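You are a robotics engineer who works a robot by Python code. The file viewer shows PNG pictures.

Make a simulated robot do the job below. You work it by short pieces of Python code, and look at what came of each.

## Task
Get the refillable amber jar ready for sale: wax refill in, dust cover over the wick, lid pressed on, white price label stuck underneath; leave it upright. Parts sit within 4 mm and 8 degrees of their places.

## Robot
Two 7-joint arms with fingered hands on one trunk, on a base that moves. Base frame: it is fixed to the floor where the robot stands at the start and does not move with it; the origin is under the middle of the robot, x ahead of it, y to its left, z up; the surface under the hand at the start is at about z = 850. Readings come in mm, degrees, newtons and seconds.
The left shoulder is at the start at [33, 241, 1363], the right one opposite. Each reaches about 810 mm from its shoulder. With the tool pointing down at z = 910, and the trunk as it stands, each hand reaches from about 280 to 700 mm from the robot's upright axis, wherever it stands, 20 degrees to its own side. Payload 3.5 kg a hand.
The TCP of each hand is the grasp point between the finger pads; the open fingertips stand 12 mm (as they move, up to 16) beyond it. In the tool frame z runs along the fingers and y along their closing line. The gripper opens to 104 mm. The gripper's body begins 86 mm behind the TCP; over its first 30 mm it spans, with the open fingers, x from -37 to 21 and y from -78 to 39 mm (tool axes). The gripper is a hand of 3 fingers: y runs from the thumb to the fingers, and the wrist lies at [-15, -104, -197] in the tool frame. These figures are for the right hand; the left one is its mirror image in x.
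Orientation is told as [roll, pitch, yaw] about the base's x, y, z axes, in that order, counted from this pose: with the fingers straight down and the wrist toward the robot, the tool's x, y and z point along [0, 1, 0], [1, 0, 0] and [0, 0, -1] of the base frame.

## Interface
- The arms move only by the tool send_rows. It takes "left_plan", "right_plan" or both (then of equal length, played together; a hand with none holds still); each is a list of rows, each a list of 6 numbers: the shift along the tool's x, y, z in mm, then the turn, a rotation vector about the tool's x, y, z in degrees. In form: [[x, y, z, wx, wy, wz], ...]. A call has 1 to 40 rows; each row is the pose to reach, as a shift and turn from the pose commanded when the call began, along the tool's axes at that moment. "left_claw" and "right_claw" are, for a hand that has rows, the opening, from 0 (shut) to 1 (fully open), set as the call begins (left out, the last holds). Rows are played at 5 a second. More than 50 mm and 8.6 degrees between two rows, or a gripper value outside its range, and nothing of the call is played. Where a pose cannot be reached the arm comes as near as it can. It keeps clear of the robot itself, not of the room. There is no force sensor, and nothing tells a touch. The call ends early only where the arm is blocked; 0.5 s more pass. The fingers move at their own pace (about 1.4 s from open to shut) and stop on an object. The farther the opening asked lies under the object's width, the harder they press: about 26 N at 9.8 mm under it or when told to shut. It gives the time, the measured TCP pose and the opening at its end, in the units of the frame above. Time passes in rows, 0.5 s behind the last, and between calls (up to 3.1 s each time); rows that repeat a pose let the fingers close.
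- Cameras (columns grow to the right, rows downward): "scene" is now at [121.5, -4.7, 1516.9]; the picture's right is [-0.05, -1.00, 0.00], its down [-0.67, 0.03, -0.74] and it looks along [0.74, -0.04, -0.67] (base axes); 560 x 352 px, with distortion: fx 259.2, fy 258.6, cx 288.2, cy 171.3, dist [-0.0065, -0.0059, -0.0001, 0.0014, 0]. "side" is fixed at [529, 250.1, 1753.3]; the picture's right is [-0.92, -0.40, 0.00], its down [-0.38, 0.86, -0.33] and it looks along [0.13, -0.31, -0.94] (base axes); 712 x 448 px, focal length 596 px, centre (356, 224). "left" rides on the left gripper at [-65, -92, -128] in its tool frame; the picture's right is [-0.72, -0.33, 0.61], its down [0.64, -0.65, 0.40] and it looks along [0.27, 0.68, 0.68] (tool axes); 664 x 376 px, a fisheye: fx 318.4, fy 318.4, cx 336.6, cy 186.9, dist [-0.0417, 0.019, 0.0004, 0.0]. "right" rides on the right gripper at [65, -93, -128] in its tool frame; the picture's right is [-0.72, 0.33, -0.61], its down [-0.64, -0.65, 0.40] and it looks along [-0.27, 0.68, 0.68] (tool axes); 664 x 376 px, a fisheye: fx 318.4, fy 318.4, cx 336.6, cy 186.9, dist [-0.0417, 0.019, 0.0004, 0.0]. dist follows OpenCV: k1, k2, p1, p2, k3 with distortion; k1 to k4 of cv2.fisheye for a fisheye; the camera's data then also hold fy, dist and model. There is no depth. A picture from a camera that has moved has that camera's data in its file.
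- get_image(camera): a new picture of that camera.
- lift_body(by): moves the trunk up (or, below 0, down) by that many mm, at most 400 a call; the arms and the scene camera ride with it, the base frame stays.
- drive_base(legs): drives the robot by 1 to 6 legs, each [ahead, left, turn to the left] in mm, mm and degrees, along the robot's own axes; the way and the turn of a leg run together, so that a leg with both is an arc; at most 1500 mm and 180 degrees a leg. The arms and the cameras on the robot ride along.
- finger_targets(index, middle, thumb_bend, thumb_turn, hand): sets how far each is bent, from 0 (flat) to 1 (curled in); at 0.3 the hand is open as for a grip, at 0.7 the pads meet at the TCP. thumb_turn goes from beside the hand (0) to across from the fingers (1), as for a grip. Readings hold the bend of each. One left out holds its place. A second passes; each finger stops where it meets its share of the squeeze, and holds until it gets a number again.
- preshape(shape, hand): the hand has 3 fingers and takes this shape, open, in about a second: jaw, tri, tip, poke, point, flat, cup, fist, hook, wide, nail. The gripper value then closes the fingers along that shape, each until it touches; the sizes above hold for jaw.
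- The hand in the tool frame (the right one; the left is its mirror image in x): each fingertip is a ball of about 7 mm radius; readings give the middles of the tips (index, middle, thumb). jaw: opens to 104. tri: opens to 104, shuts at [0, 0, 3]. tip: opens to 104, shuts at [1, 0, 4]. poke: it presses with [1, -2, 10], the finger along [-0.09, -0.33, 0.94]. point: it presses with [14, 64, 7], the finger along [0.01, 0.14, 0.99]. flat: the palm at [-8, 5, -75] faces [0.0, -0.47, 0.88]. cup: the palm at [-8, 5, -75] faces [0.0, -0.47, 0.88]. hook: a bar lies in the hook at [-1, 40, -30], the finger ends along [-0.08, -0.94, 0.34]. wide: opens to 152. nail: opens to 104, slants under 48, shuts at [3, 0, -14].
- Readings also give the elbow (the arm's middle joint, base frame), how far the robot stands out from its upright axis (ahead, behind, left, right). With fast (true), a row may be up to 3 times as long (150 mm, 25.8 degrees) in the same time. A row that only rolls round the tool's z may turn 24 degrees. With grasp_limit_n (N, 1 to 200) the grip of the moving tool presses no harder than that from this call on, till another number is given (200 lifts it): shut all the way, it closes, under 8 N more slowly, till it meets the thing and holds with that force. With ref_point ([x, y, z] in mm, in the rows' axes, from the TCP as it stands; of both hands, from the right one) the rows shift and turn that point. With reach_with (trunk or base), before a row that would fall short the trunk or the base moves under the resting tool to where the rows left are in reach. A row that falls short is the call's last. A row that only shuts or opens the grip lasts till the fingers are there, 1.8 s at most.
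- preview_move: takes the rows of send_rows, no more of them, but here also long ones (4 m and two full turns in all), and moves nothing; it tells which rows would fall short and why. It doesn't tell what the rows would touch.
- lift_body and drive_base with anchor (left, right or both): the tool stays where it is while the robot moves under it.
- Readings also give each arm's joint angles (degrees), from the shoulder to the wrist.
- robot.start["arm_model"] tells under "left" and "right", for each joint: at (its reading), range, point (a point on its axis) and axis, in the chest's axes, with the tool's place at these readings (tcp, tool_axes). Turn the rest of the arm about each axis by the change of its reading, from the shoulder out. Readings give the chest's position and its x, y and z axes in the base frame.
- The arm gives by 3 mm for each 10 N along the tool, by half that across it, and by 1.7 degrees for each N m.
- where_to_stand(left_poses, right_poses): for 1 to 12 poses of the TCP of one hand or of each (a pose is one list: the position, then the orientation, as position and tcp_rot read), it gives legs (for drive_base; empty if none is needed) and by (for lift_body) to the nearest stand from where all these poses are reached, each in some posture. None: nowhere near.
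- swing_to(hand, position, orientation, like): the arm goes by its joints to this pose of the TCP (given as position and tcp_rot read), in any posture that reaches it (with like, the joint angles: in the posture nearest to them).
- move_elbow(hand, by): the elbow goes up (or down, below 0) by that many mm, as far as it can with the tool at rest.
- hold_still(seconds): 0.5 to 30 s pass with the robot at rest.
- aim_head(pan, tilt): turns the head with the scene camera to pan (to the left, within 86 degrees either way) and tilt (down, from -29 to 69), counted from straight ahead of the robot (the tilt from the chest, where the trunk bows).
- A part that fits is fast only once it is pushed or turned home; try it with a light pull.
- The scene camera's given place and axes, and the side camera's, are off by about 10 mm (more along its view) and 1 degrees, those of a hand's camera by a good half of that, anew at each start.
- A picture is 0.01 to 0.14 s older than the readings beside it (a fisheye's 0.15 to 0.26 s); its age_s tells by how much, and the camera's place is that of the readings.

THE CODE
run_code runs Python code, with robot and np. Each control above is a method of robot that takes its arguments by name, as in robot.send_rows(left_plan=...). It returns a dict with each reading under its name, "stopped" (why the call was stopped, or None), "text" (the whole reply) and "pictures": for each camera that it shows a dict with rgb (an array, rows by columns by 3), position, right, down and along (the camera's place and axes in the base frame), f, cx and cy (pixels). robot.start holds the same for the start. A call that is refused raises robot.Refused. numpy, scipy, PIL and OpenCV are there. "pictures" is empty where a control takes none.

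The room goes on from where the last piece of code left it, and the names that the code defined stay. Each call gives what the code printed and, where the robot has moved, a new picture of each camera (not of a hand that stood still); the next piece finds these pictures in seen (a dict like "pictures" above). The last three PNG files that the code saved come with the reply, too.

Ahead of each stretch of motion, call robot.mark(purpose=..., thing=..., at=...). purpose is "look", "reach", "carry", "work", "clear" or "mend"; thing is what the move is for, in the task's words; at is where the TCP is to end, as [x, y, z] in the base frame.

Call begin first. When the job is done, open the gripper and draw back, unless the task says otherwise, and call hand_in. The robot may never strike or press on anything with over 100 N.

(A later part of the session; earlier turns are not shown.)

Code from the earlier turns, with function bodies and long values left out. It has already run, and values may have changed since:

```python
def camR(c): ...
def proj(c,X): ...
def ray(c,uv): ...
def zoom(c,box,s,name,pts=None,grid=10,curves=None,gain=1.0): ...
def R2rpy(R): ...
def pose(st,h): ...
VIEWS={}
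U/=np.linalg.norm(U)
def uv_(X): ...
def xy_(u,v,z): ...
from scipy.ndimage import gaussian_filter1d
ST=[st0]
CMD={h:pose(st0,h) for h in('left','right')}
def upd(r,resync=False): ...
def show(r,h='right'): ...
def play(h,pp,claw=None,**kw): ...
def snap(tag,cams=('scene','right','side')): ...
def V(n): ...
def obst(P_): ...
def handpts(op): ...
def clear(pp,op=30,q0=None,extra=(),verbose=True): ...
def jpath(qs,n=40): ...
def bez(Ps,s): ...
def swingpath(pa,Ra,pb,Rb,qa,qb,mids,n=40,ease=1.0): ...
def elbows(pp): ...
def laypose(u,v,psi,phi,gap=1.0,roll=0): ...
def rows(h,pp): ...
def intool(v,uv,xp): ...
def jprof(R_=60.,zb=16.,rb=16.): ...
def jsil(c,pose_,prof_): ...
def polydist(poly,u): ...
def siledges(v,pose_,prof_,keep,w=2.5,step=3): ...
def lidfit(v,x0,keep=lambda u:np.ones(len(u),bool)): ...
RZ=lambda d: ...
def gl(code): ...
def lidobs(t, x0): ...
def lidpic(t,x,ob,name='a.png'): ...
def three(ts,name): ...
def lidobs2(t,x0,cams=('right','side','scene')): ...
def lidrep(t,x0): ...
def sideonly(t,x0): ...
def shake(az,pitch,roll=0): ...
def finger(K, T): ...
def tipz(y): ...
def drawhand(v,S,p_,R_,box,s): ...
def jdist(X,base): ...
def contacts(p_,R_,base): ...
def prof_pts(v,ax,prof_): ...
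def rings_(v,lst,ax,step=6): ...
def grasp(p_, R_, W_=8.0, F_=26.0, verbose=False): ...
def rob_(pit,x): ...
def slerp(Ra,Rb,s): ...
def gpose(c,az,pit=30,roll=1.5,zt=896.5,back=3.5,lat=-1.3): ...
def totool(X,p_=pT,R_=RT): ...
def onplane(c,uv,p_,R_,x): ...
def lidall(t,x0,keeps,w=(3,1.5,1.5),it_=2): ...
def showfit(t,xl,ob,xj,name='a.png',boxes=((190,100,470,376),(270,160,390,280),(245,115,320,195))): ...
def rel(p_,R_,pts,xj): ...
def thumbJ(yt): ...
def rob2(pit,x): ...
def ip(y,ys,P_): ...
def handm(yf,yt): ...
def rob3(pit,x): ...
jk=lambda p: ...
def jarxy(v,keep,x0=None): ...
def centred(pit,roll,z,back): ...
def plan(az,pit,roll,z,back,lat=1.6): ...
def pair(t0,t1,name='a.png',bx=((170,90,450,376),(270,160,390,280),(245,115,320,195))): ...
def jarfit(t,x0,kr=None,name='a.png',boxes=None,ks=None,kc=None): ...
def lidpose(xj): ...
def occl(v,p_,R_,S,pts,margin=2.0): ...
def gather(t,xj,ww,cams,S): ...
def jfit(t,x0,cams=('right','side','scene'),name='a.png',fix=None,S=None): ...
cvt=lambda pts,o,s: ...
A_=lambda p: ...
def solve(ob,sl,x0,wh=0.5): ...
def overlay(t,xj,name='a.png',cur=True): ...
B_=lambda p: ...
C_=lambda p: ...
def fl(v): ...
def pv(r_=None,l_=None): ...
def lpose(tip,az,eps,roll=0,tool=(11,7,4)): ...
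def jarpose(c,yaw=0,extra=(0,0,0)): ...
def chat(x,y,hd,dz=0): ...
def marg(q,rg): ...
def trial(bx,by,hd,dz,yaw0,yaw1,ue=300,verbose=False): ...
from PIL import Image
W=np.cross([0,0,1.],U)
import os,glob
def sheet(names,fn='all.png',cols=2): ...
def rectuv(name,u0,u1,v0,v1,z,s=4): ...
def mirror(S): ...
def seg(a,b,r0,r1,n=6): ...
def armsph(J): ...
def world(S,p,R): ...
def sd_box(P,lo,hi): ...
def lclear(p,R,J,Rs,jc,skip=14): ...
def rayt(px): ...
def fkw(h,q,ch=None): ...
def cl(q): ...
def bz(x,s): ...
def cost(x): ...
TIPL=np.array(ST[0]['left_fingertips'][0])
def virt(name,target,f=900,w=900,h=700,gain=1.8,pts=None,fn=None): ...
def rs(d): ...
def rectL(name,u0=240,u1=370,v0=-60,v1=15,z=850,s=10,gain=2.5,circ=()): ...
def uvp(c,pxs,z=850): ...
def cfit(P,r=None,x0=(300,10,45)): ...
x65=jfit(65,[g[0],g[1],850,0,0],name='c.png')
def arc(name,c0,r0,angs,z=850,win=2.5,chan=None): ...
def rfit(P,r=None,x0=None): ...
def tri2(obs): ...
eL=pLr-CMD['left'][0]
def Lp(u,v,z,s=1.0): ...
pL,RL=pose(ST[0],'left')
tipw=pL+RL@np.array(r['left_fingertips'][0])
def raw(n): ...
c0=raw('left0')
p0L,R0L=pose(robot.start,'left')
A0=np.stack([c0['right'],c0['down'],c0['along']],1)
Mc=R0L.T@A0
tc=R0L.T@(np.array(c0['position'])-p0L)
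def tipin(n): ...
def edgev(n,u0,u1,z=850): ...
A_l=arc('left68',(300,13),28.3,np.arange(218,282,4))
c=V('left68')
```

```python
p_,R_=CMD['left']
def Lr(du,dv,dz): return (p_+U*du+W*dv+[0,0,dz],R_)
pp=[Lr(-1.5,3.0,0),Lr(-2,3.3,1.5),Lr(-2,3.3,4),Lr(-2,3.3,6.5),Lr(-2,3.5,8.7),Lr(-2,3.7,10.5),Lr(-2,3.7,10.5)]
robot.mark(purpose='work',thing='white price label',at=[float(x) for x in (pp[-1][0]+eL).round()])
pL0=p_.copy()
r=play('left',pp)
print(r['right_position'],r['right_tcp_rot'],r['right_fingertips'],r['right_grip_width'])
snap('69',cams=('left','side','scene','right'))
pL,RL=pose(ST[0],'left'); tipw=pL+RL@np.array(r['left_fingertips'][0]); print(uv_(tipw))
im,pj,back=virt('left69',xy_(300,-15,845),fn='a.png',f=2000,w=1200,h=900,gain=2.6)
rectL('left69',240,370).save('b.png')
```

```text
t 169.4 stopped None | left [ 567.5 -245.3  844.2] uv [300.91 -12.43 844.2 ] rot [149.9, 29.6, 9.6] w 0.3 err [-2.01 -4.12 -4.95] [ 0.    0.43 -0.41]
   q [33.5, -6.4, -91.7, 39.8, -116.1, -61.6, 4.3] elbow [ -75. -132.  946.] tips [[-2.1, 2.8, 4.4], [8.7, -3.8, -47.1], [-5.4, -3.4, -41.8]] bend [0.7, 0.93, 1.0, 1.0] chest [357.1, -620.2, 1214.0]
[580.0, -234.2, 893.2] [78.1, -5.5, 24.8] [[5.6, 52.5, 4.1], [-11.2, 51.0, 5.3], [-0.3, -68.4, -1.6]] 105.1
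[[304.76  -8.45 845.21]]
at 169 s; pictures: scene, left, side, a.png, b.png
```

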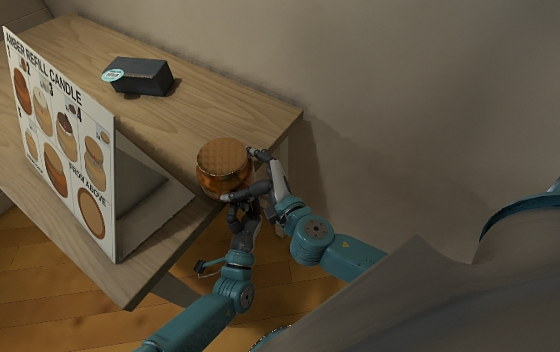

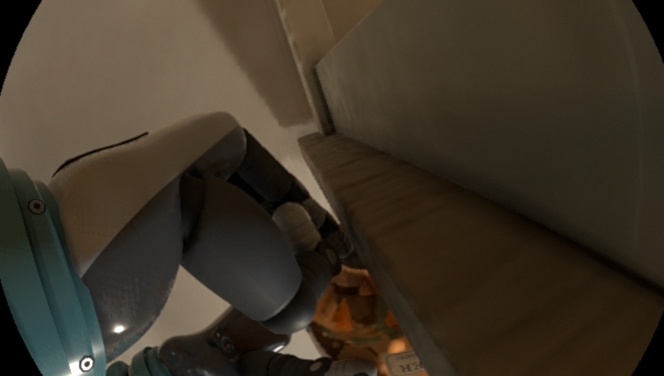

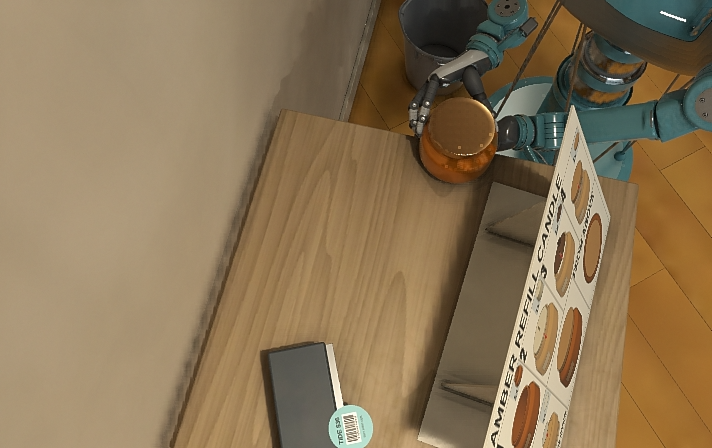

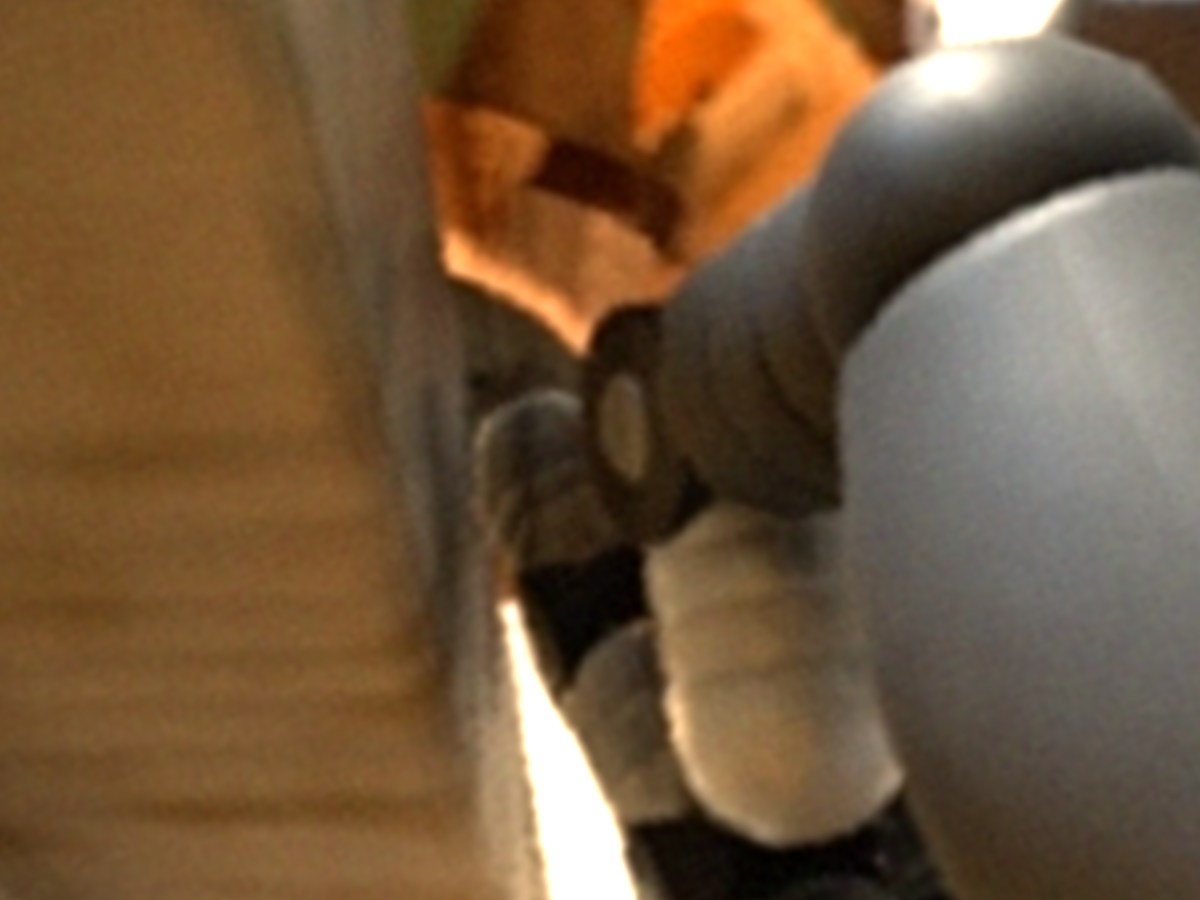

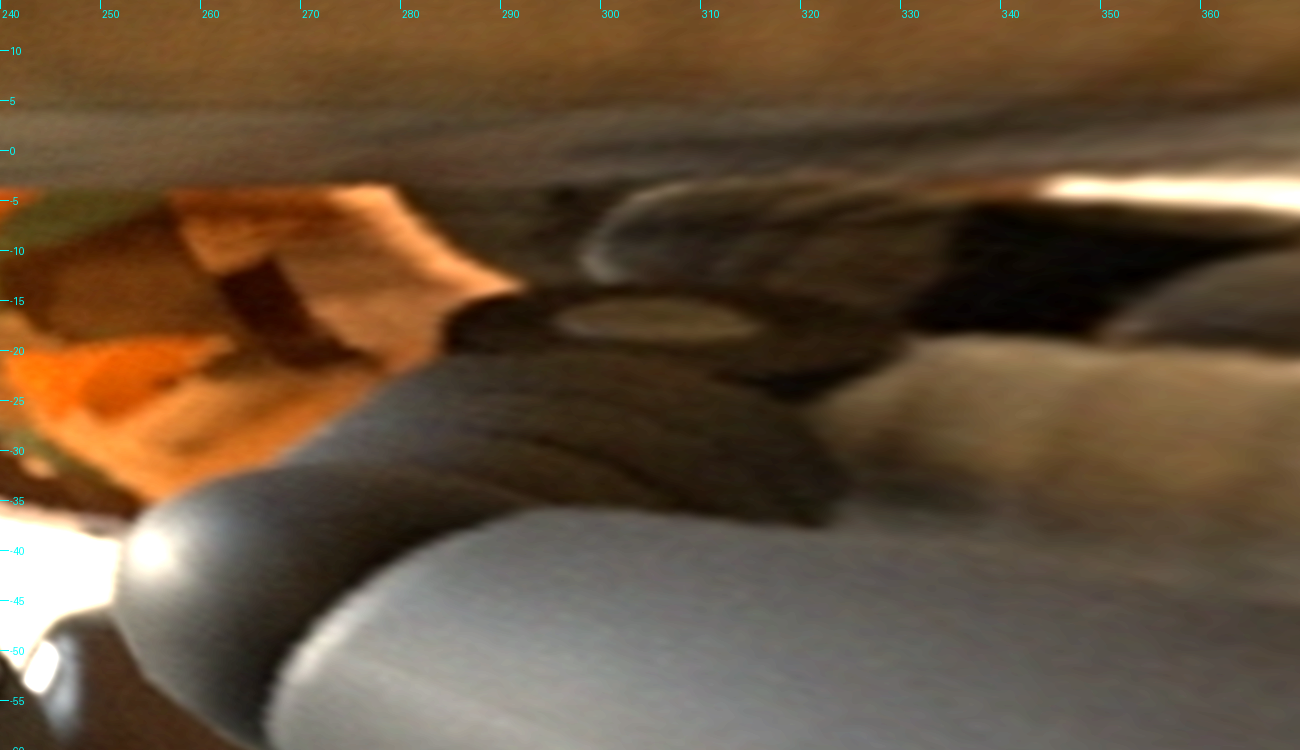

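```python
snap('70',cams=('left','right','scene','side'))
ims=[]
for n in ('left68','left70'):
    I=rectL(n,245,350,-45,8,s=14,gain=3.0); ims.append(np.array(I))
Image.fromarray(np.vstack(ims)).save('a.png')
zoom(V('left70'),(305,215,405,315),10,'b.png',gain=4,grid=5)
a=[np.array(Image.fromarray(V(n)['rgb']).crop((340,290,480,376)).resize((1260,774),Image.BICUBIC)).astype(float)*1.8 for n in ('right67','right70')]
Image.fromarray(np.clip(np.vstack(a),0,255).astype(np.uint8)).save('c.png')
for t in (67,70):
    x=jfit(t,x65,name='d.png'); print(uv_(x[:3]))
for n in ('left68','left69','left70'):
    c=raw(n); print(n,uv_(np.array(c['position'])).round(2))
```

```text
67 ('right', 'side', 'scene') bottom [ 566.9 -217.1  848.9] txy [ 0.2 -0.1] tilt 0.2 toward -114 low edge 848.7 handoff [-1.9  0.   1.3] rms 0.46
[[305.36  15.42 848.91]]
70 ('right', 'side', 'scene') bottom [ 566.5 -216.5  848.7] txy [ 0.6 -0.1] tilt 0.6 toward -102 low edge 848.2 handoff [-1.5  0.7  2.2] rms 0.44
[[305.15  16.1  848.74]]
left68 [[153.81 -20.81 755.3 ]]
left69 [[148.55 -18.43 763.1 ]]
left70 [[148.55 -18.43 763.1 ]]
at 169 s; pictures: b.png, c.png, d.png
```

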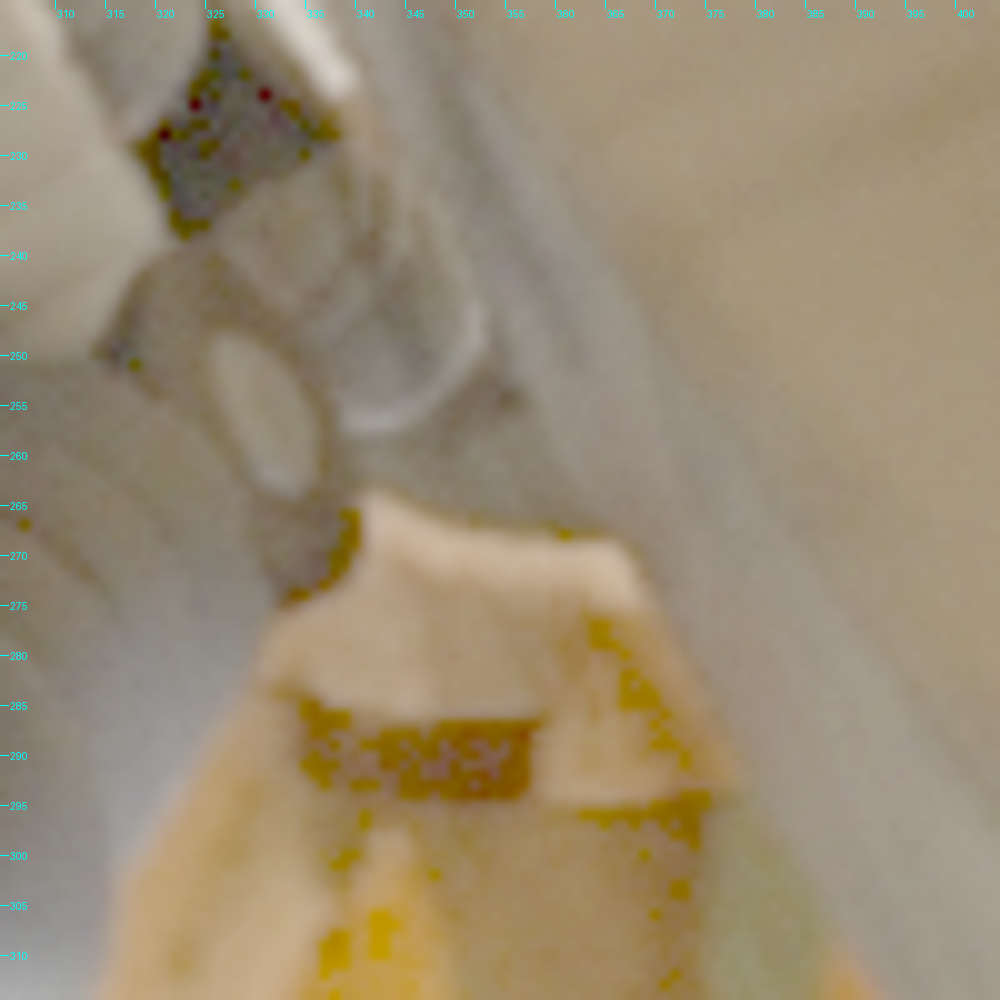

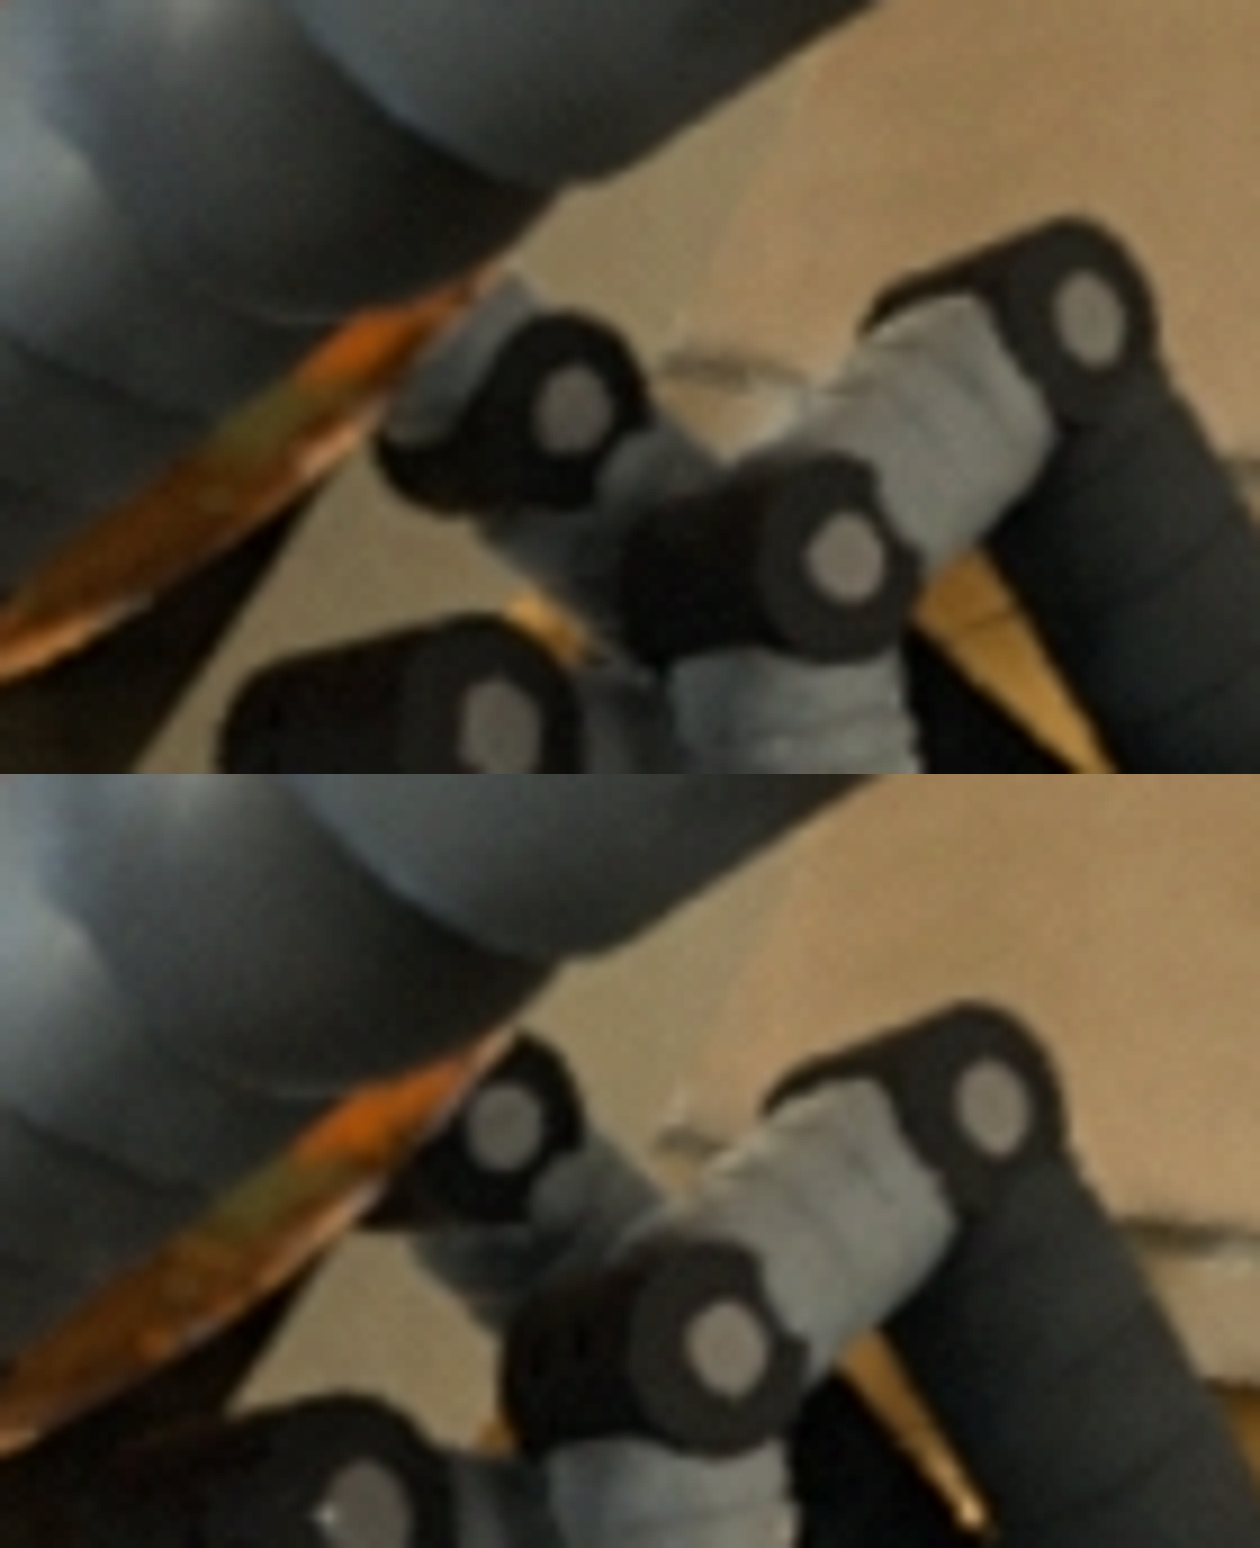

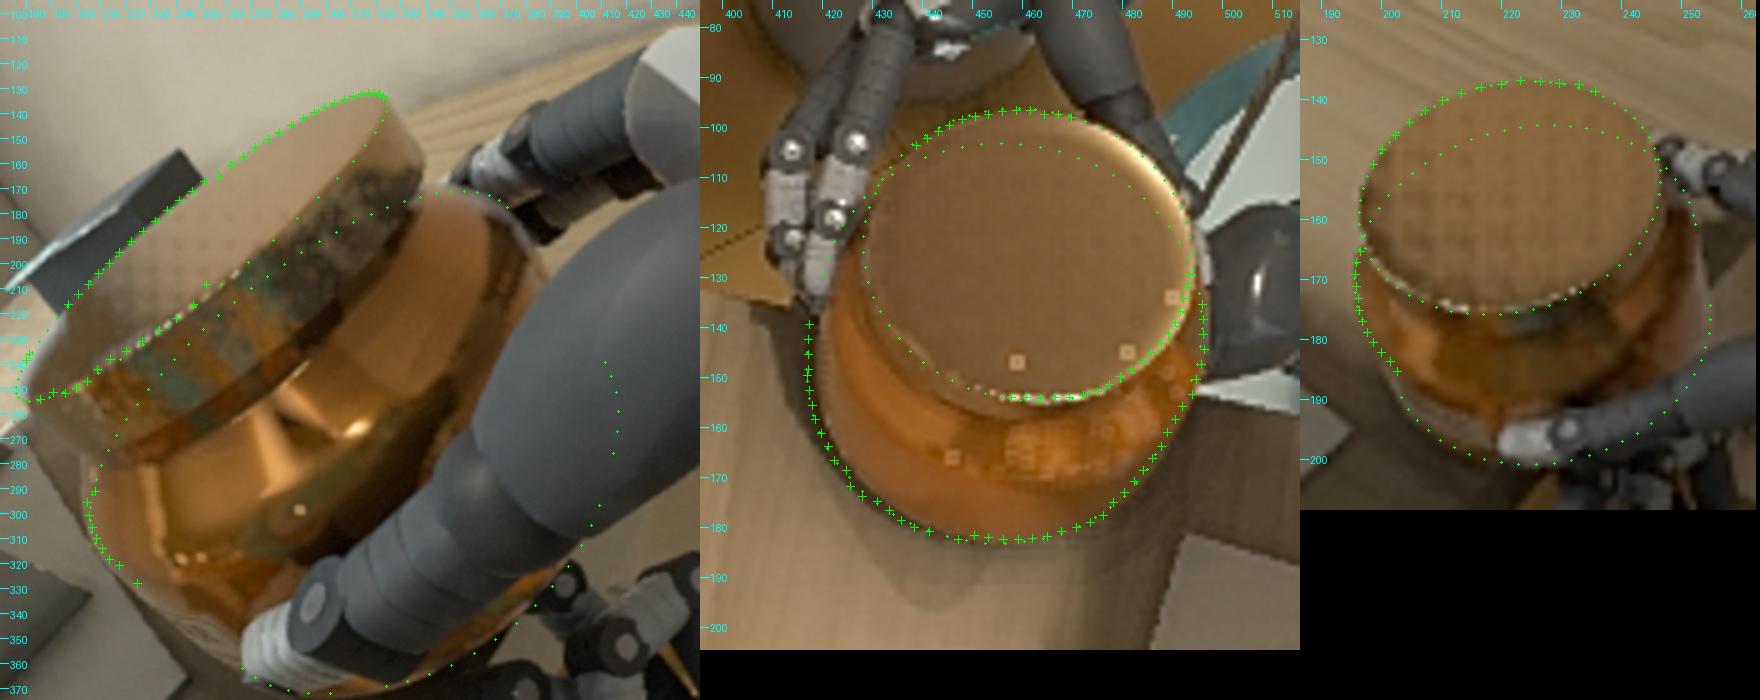

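```python
p_,R_=CMD['left']
pp=[Lr(0,-1.2,0),Lr(0,-2.2,0),Lr(0,-2.2,1.2),Lr(0,-2.2,2.2)]
robot.mark(purpose='work',thing='white price label',at=[float(x) for x in (pp[-1][0]+eL).round()])
r=play('left',pp)
print(r['right_position'],r['right_tcp_rot'],r['right_fingertips'],r['right_grip_width'])
snap('71',cams=('left','side','scene','right'))
pL,RL=pose(ST[0],'left'); tipw=pL+RL@np.array(r['left_fingertips'][0]); print(uv_(tipw))
ims=[np.array(rectL(n,245,350,-35,5,s=12,gain=3.0)) for n in ('left68','left70','left71')]
Image.fromarray(np.vstack(ims)).save('a.png')
zoom(V('left71'),(305,215,405,315),10,'b.png',gain=4,grid=5)
x=jfit(71,x65,name='d.png'); print(uv_(x[:3])); os.remove('d.png')
```

```text
t 170.5 stopped None | left [ 567.8 -245.2  844.4] uv [301.22 -12.38 844.4 ] rot [149.8, 29.7, 9.7] w 0.3 err [-2.1  -1.85 -6.95] [-0.1   0.51 -0.26]
   q [33.5, -6.0, -91.5, 41.0, -115.8, -61.2, 3.5] elbow [ -78. -129.  947.] tips [[-1.4, 1.9, 2.6], [8.7, -3.8, -47.1], [-5.4, -3.4, -41.8]] bend [0.7, 0.93, 1.0, 1.0] chest [357.2, -619.6, 1213.9]
[579.9, -234.2, 893.0] [78.1, -5.4, 24.8] [[5.6, 52.5, 4.1], [-11.2, 51.0, 5.3], [-0.3, -68.4, -1.6]] 104.9
[[303.67  -9.89 844.8 ]]
71 ('right', 'side', 'scene') bottom [ 566.5 -216.5  848.7] txy [ 0.4 -0. ] tilt 0.4 toward -95 low edge 848.4 handoff [-1.6  0.6  2.2] rms 0.44
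[[305.14  16.04 848.75]]
at 171 s; pictures: scene, side, a.png, b.png
```

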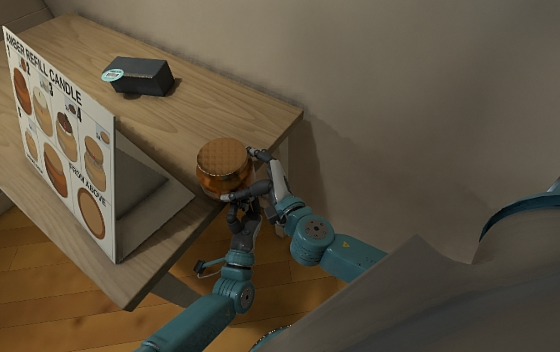

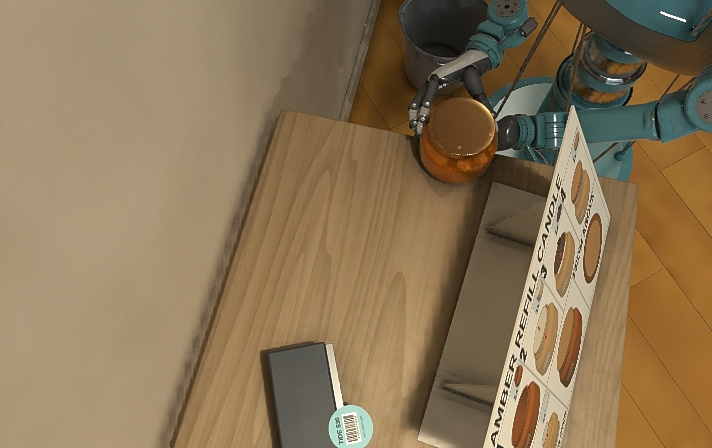

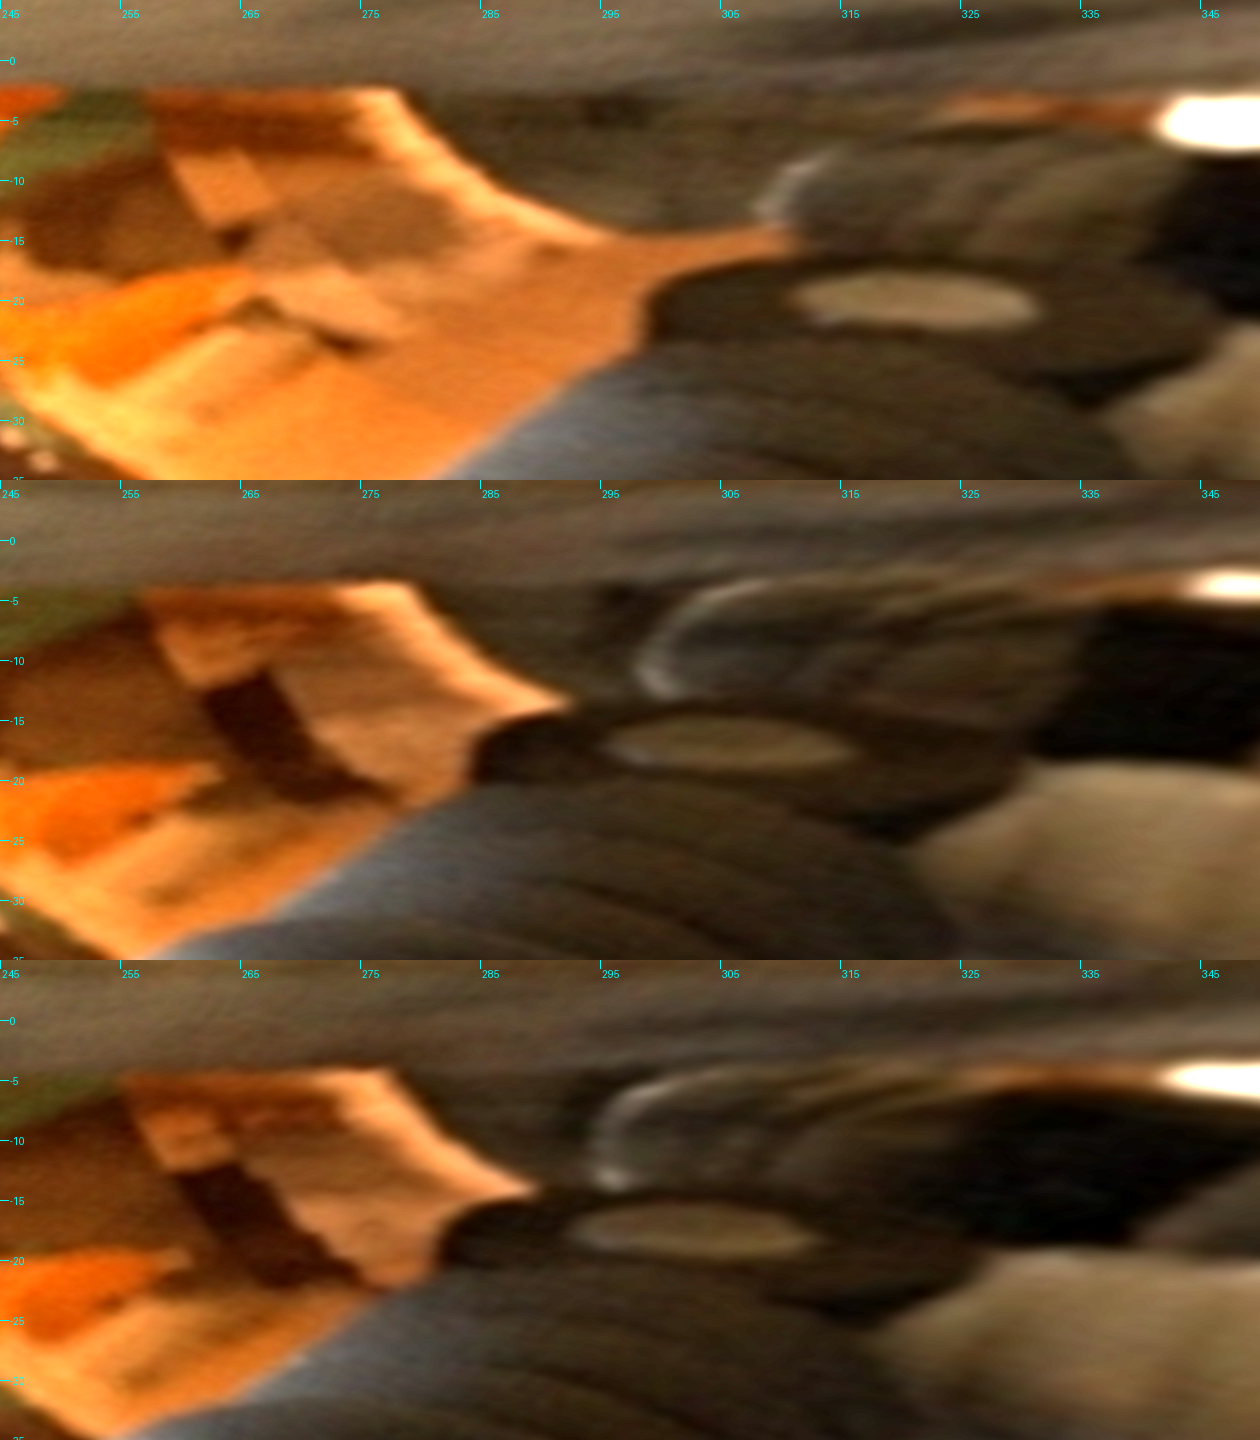

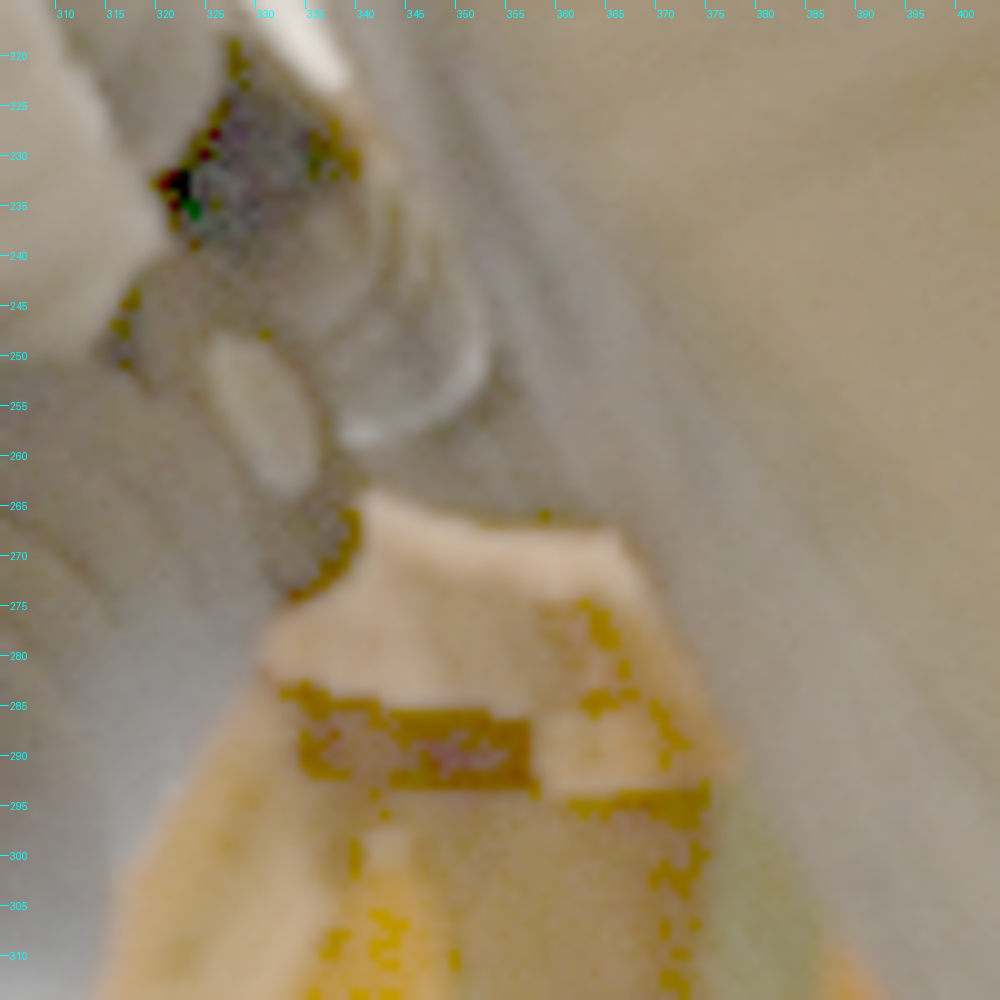

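```python
p_,R_=CMD['left']; pr0,Rr0=CMD['right']
ppl=[Lr(0,0,-4),Lr(0,-0.5,-9),Lr(0,-1,-13),Lr(0,-1,-14),Lr(0,-1,-14)]
ppr=[(pr0+[0,0,z],Rr0) for z in (0,0,1.5,4.5,6.2)]
robot.mark(purpose='look',thing='white price label',at=[float(x) for x in ppr[-1][0].round()])
r=robot.send_rows(left_plan=rows('left',ppl),right_plan=rows('right',ppr))
CMD['left']=ppl[-1]; CMD['right']=ppr[-1]; upd(r); show(r,'left'); show(r,'right')
snap('72',cams=('left','side','scene','right'))
pL,RL=pose(ST[0],'left'); tipw=pL+RL@np.array(r['left_fingertips'][0]); print(uv_(tipw))
ims=[np.array(rectL(n,235,350,-35,5,s=12,gain=3.0)) for n in ('left68','left72')]
Image.fromarray(np.vstack(ims)).save('a.png')
zoom(V('left72'),(305,215,415,325),9,'b.png',gain=4,grid=5)
```

```text
t 172.8 stopped None | left [ 571.7 -246.   835.7] uv [304.92 -13.87 835.7 ] rot [150.1, 28.9, 9.9] w 0.3 err [ 1.62 -1.67 -1.65] [ 0.29 -0.23 -0.21]
   q [33.4, -10.9, -92.8, 30.5, -117.3, -64.9, 8.8] elbow [ -54. -143.  950.] tips [[-1.9, 3.0, 3.1], [8.7, -3.8, -47.1], [-5.4, -3.4, -41.8]] bend [0.69, 0.93, 1.0, 1.0] chest [357.0, -619.9, 1214.0]
t 172.8 stopped None | right [ 581.  -232.9  897.6] uv [316.42  -2.66 897.6 ] rot [77.9, -5.8, 24.8] w 101.3 err [0.32 1.96 0.47] [ 0.03 -0.09  0.15]
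   q [-8.3, 15.4, -27.6, 115.1, -65.5, -32.6, 150.2] elbow [ 293. -499.  920.] tips [[4.9, 53.0, 3.8], [-12.6, 52.1, 4.4], [-1.2, -67.1, -1.7]] bend [0.34, 0.35, 0.28, 0.98] chest [357.0, -619.9, 1214.0]
[[308.41 -10.7  835.77]]
at 173 s; pictures: scene, right, left, side, a.png, b.png
```

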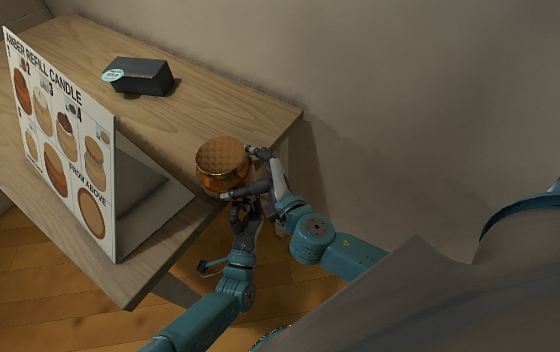

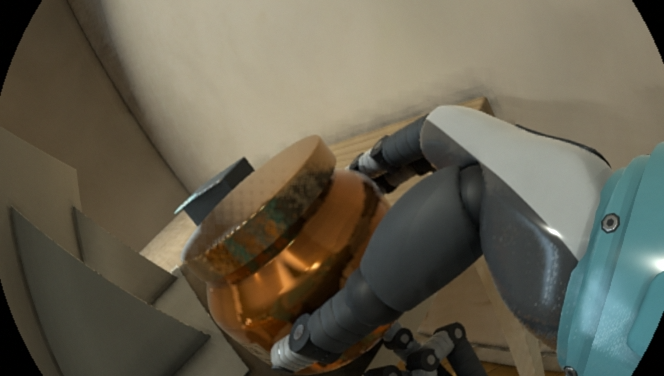

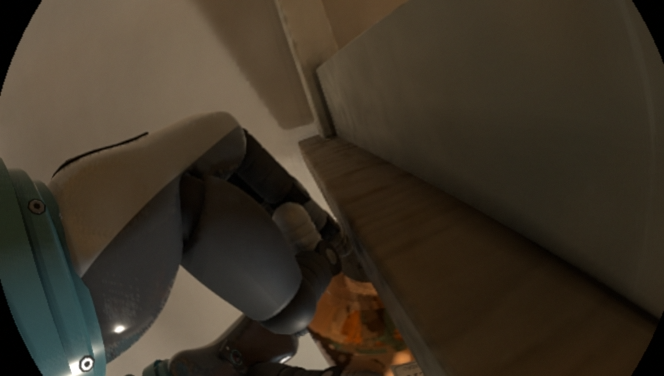

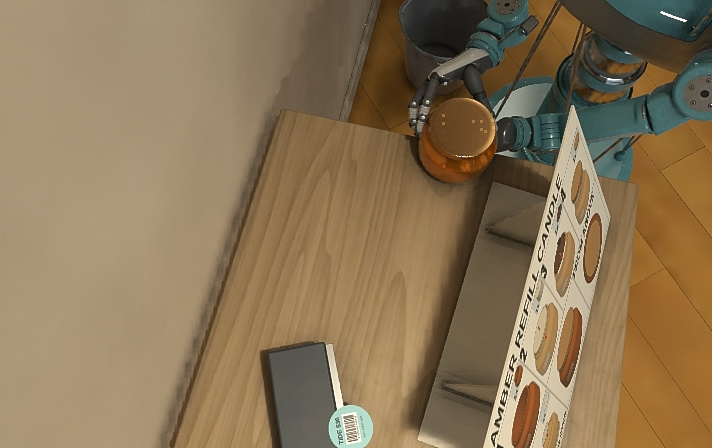

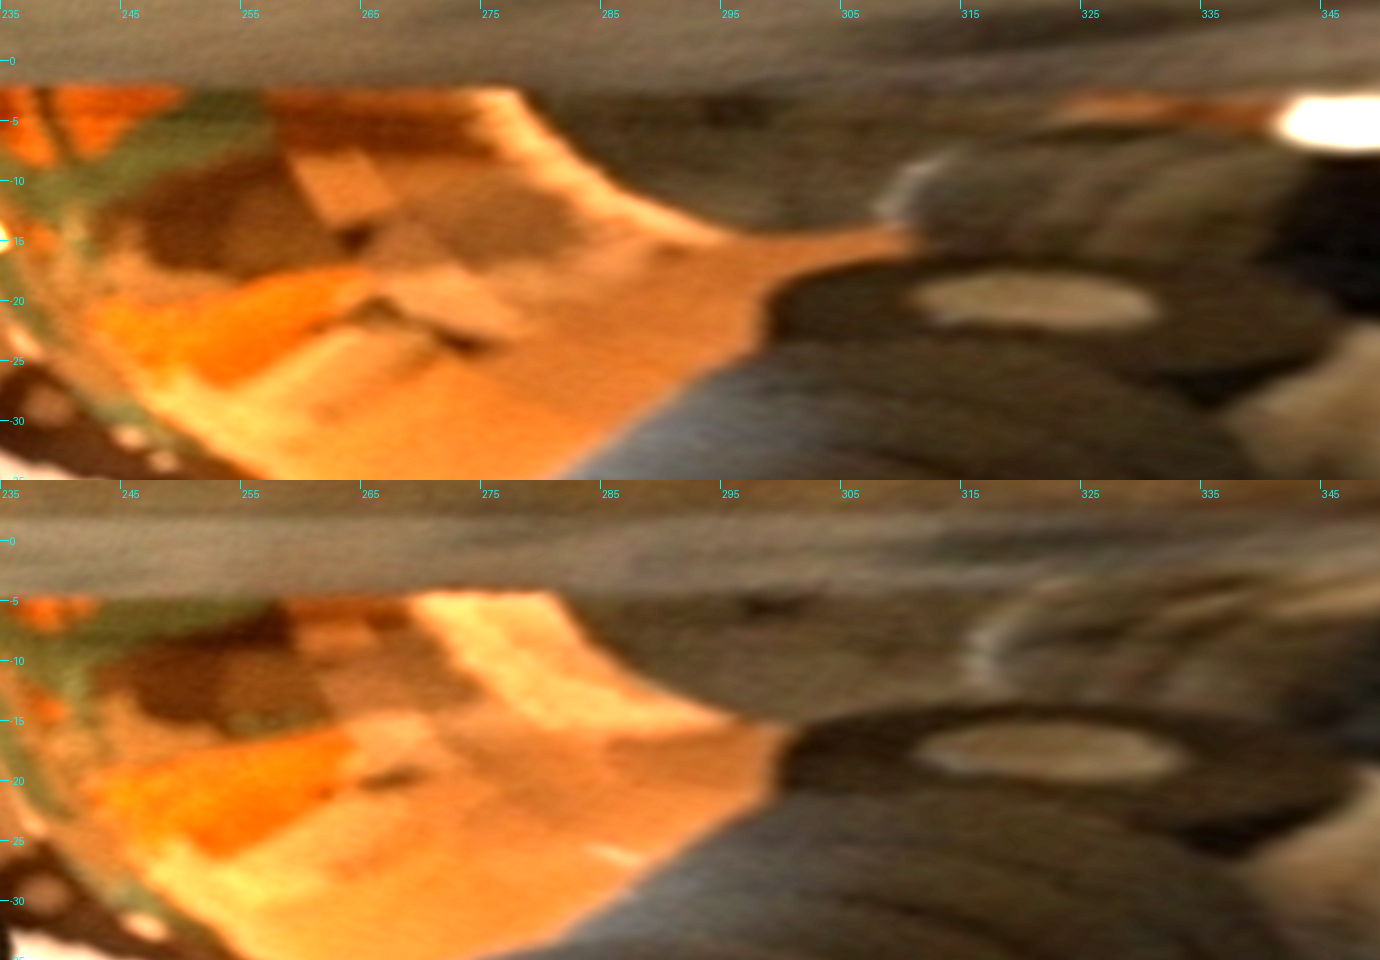

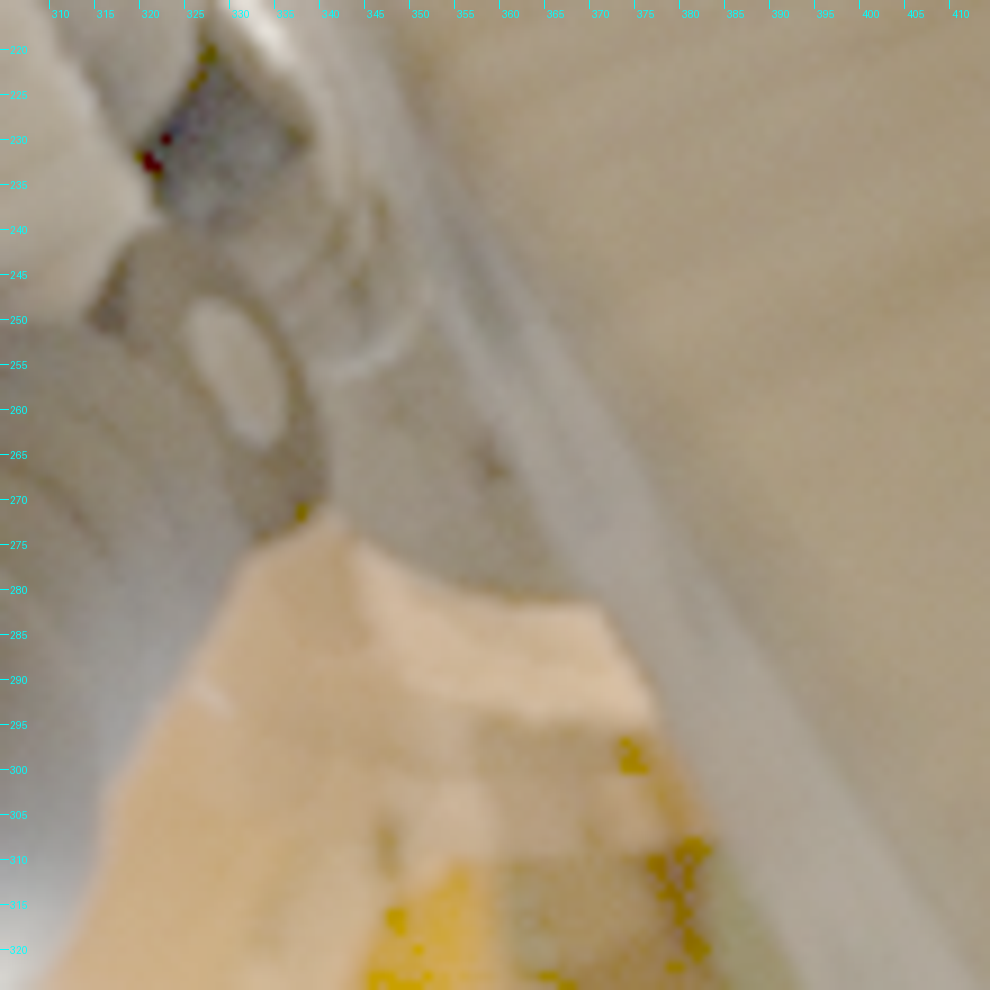

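```python
p_,R_=CMD['left']
pp=[Lr(-1.5,0.5,3),Lr(-2,0.8,6.5),Lr(-2,0.8,9),Lr(-2,0.8,11),Lr(-2,0.8,11)]
robot.mark(purpose='mend',thing='white price label',at=[float(x) for x in (pp[-1][0]+eL).round()])
r=play('left',pp)
print(r['right_position'],r['right_tcp_rot'],r['right_fingertips'],r['right_grip_width'],r['right_bend'])
snap('73',cams=('left','side','scene','right'))
pL,RL=pose(ST[0],'left'); tipw=pL+RL@np.array(r['left_fingertips'][0]); print(uv_(tipw))
ims=[np.array(rectL(n,235,350,-35,5,s=12,gain=3.0)) for n in ('left72','left73')]
Image.fromarray(np.vstack(ims)).save('a.png')
zoom(V('left73'),(305,215,415,325),9,'b.png',gain=4,grid=5)
x=jfit(73,[566.5,-217,851,-2,-1],name='c.png'); print(uv_(x[:3]))
```

```text
t 174.2 stopped None | left [ 565.4 -245.3  842.2] uv [298.85 -12.05 842.2 ] rot [150.0, 29.3, 9.8] w 0.3 err [-2.57 -1.4  -6.15] [ 0.14  0.15 -0.26]
   q [33.3, -6.1, -91.6, 40.4, -116.1, -61.9, 3.9] elbow [ -76. -130.  943.] tips [[-1.9, 3.0, 3.1], [8.7, -3.8, -47.1], [-5.4, -3.4, -41.8]] bend [0.7, 0.93, 1.0, 1.0] chest [357.0, -619.8, 1214.8]
[581.3, -232.4, 897.5] [77.8, -5.8, 24.8] [[4.9, 53.0, 3.8], [-12.6, 52.1, 4.4], [-1.7, -67.0, -1.3]] 101.5 [0.34, 0.35, 0.34, 0.97]
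[[302.34  -8.89 842.24]]
73 ('right', 'side', 'scene') bottom [ 568.9 -216.   851.2] txy [-2.1 -1.8] tilt 2.8 toward 131 low edge 848.7 handoff [-2.2 -1.2  1.8] rms 0.52
[[307.56  16.13 851.21]]
at 174 s; pictures: scene, left, side, a.png, b.png, c.png
```

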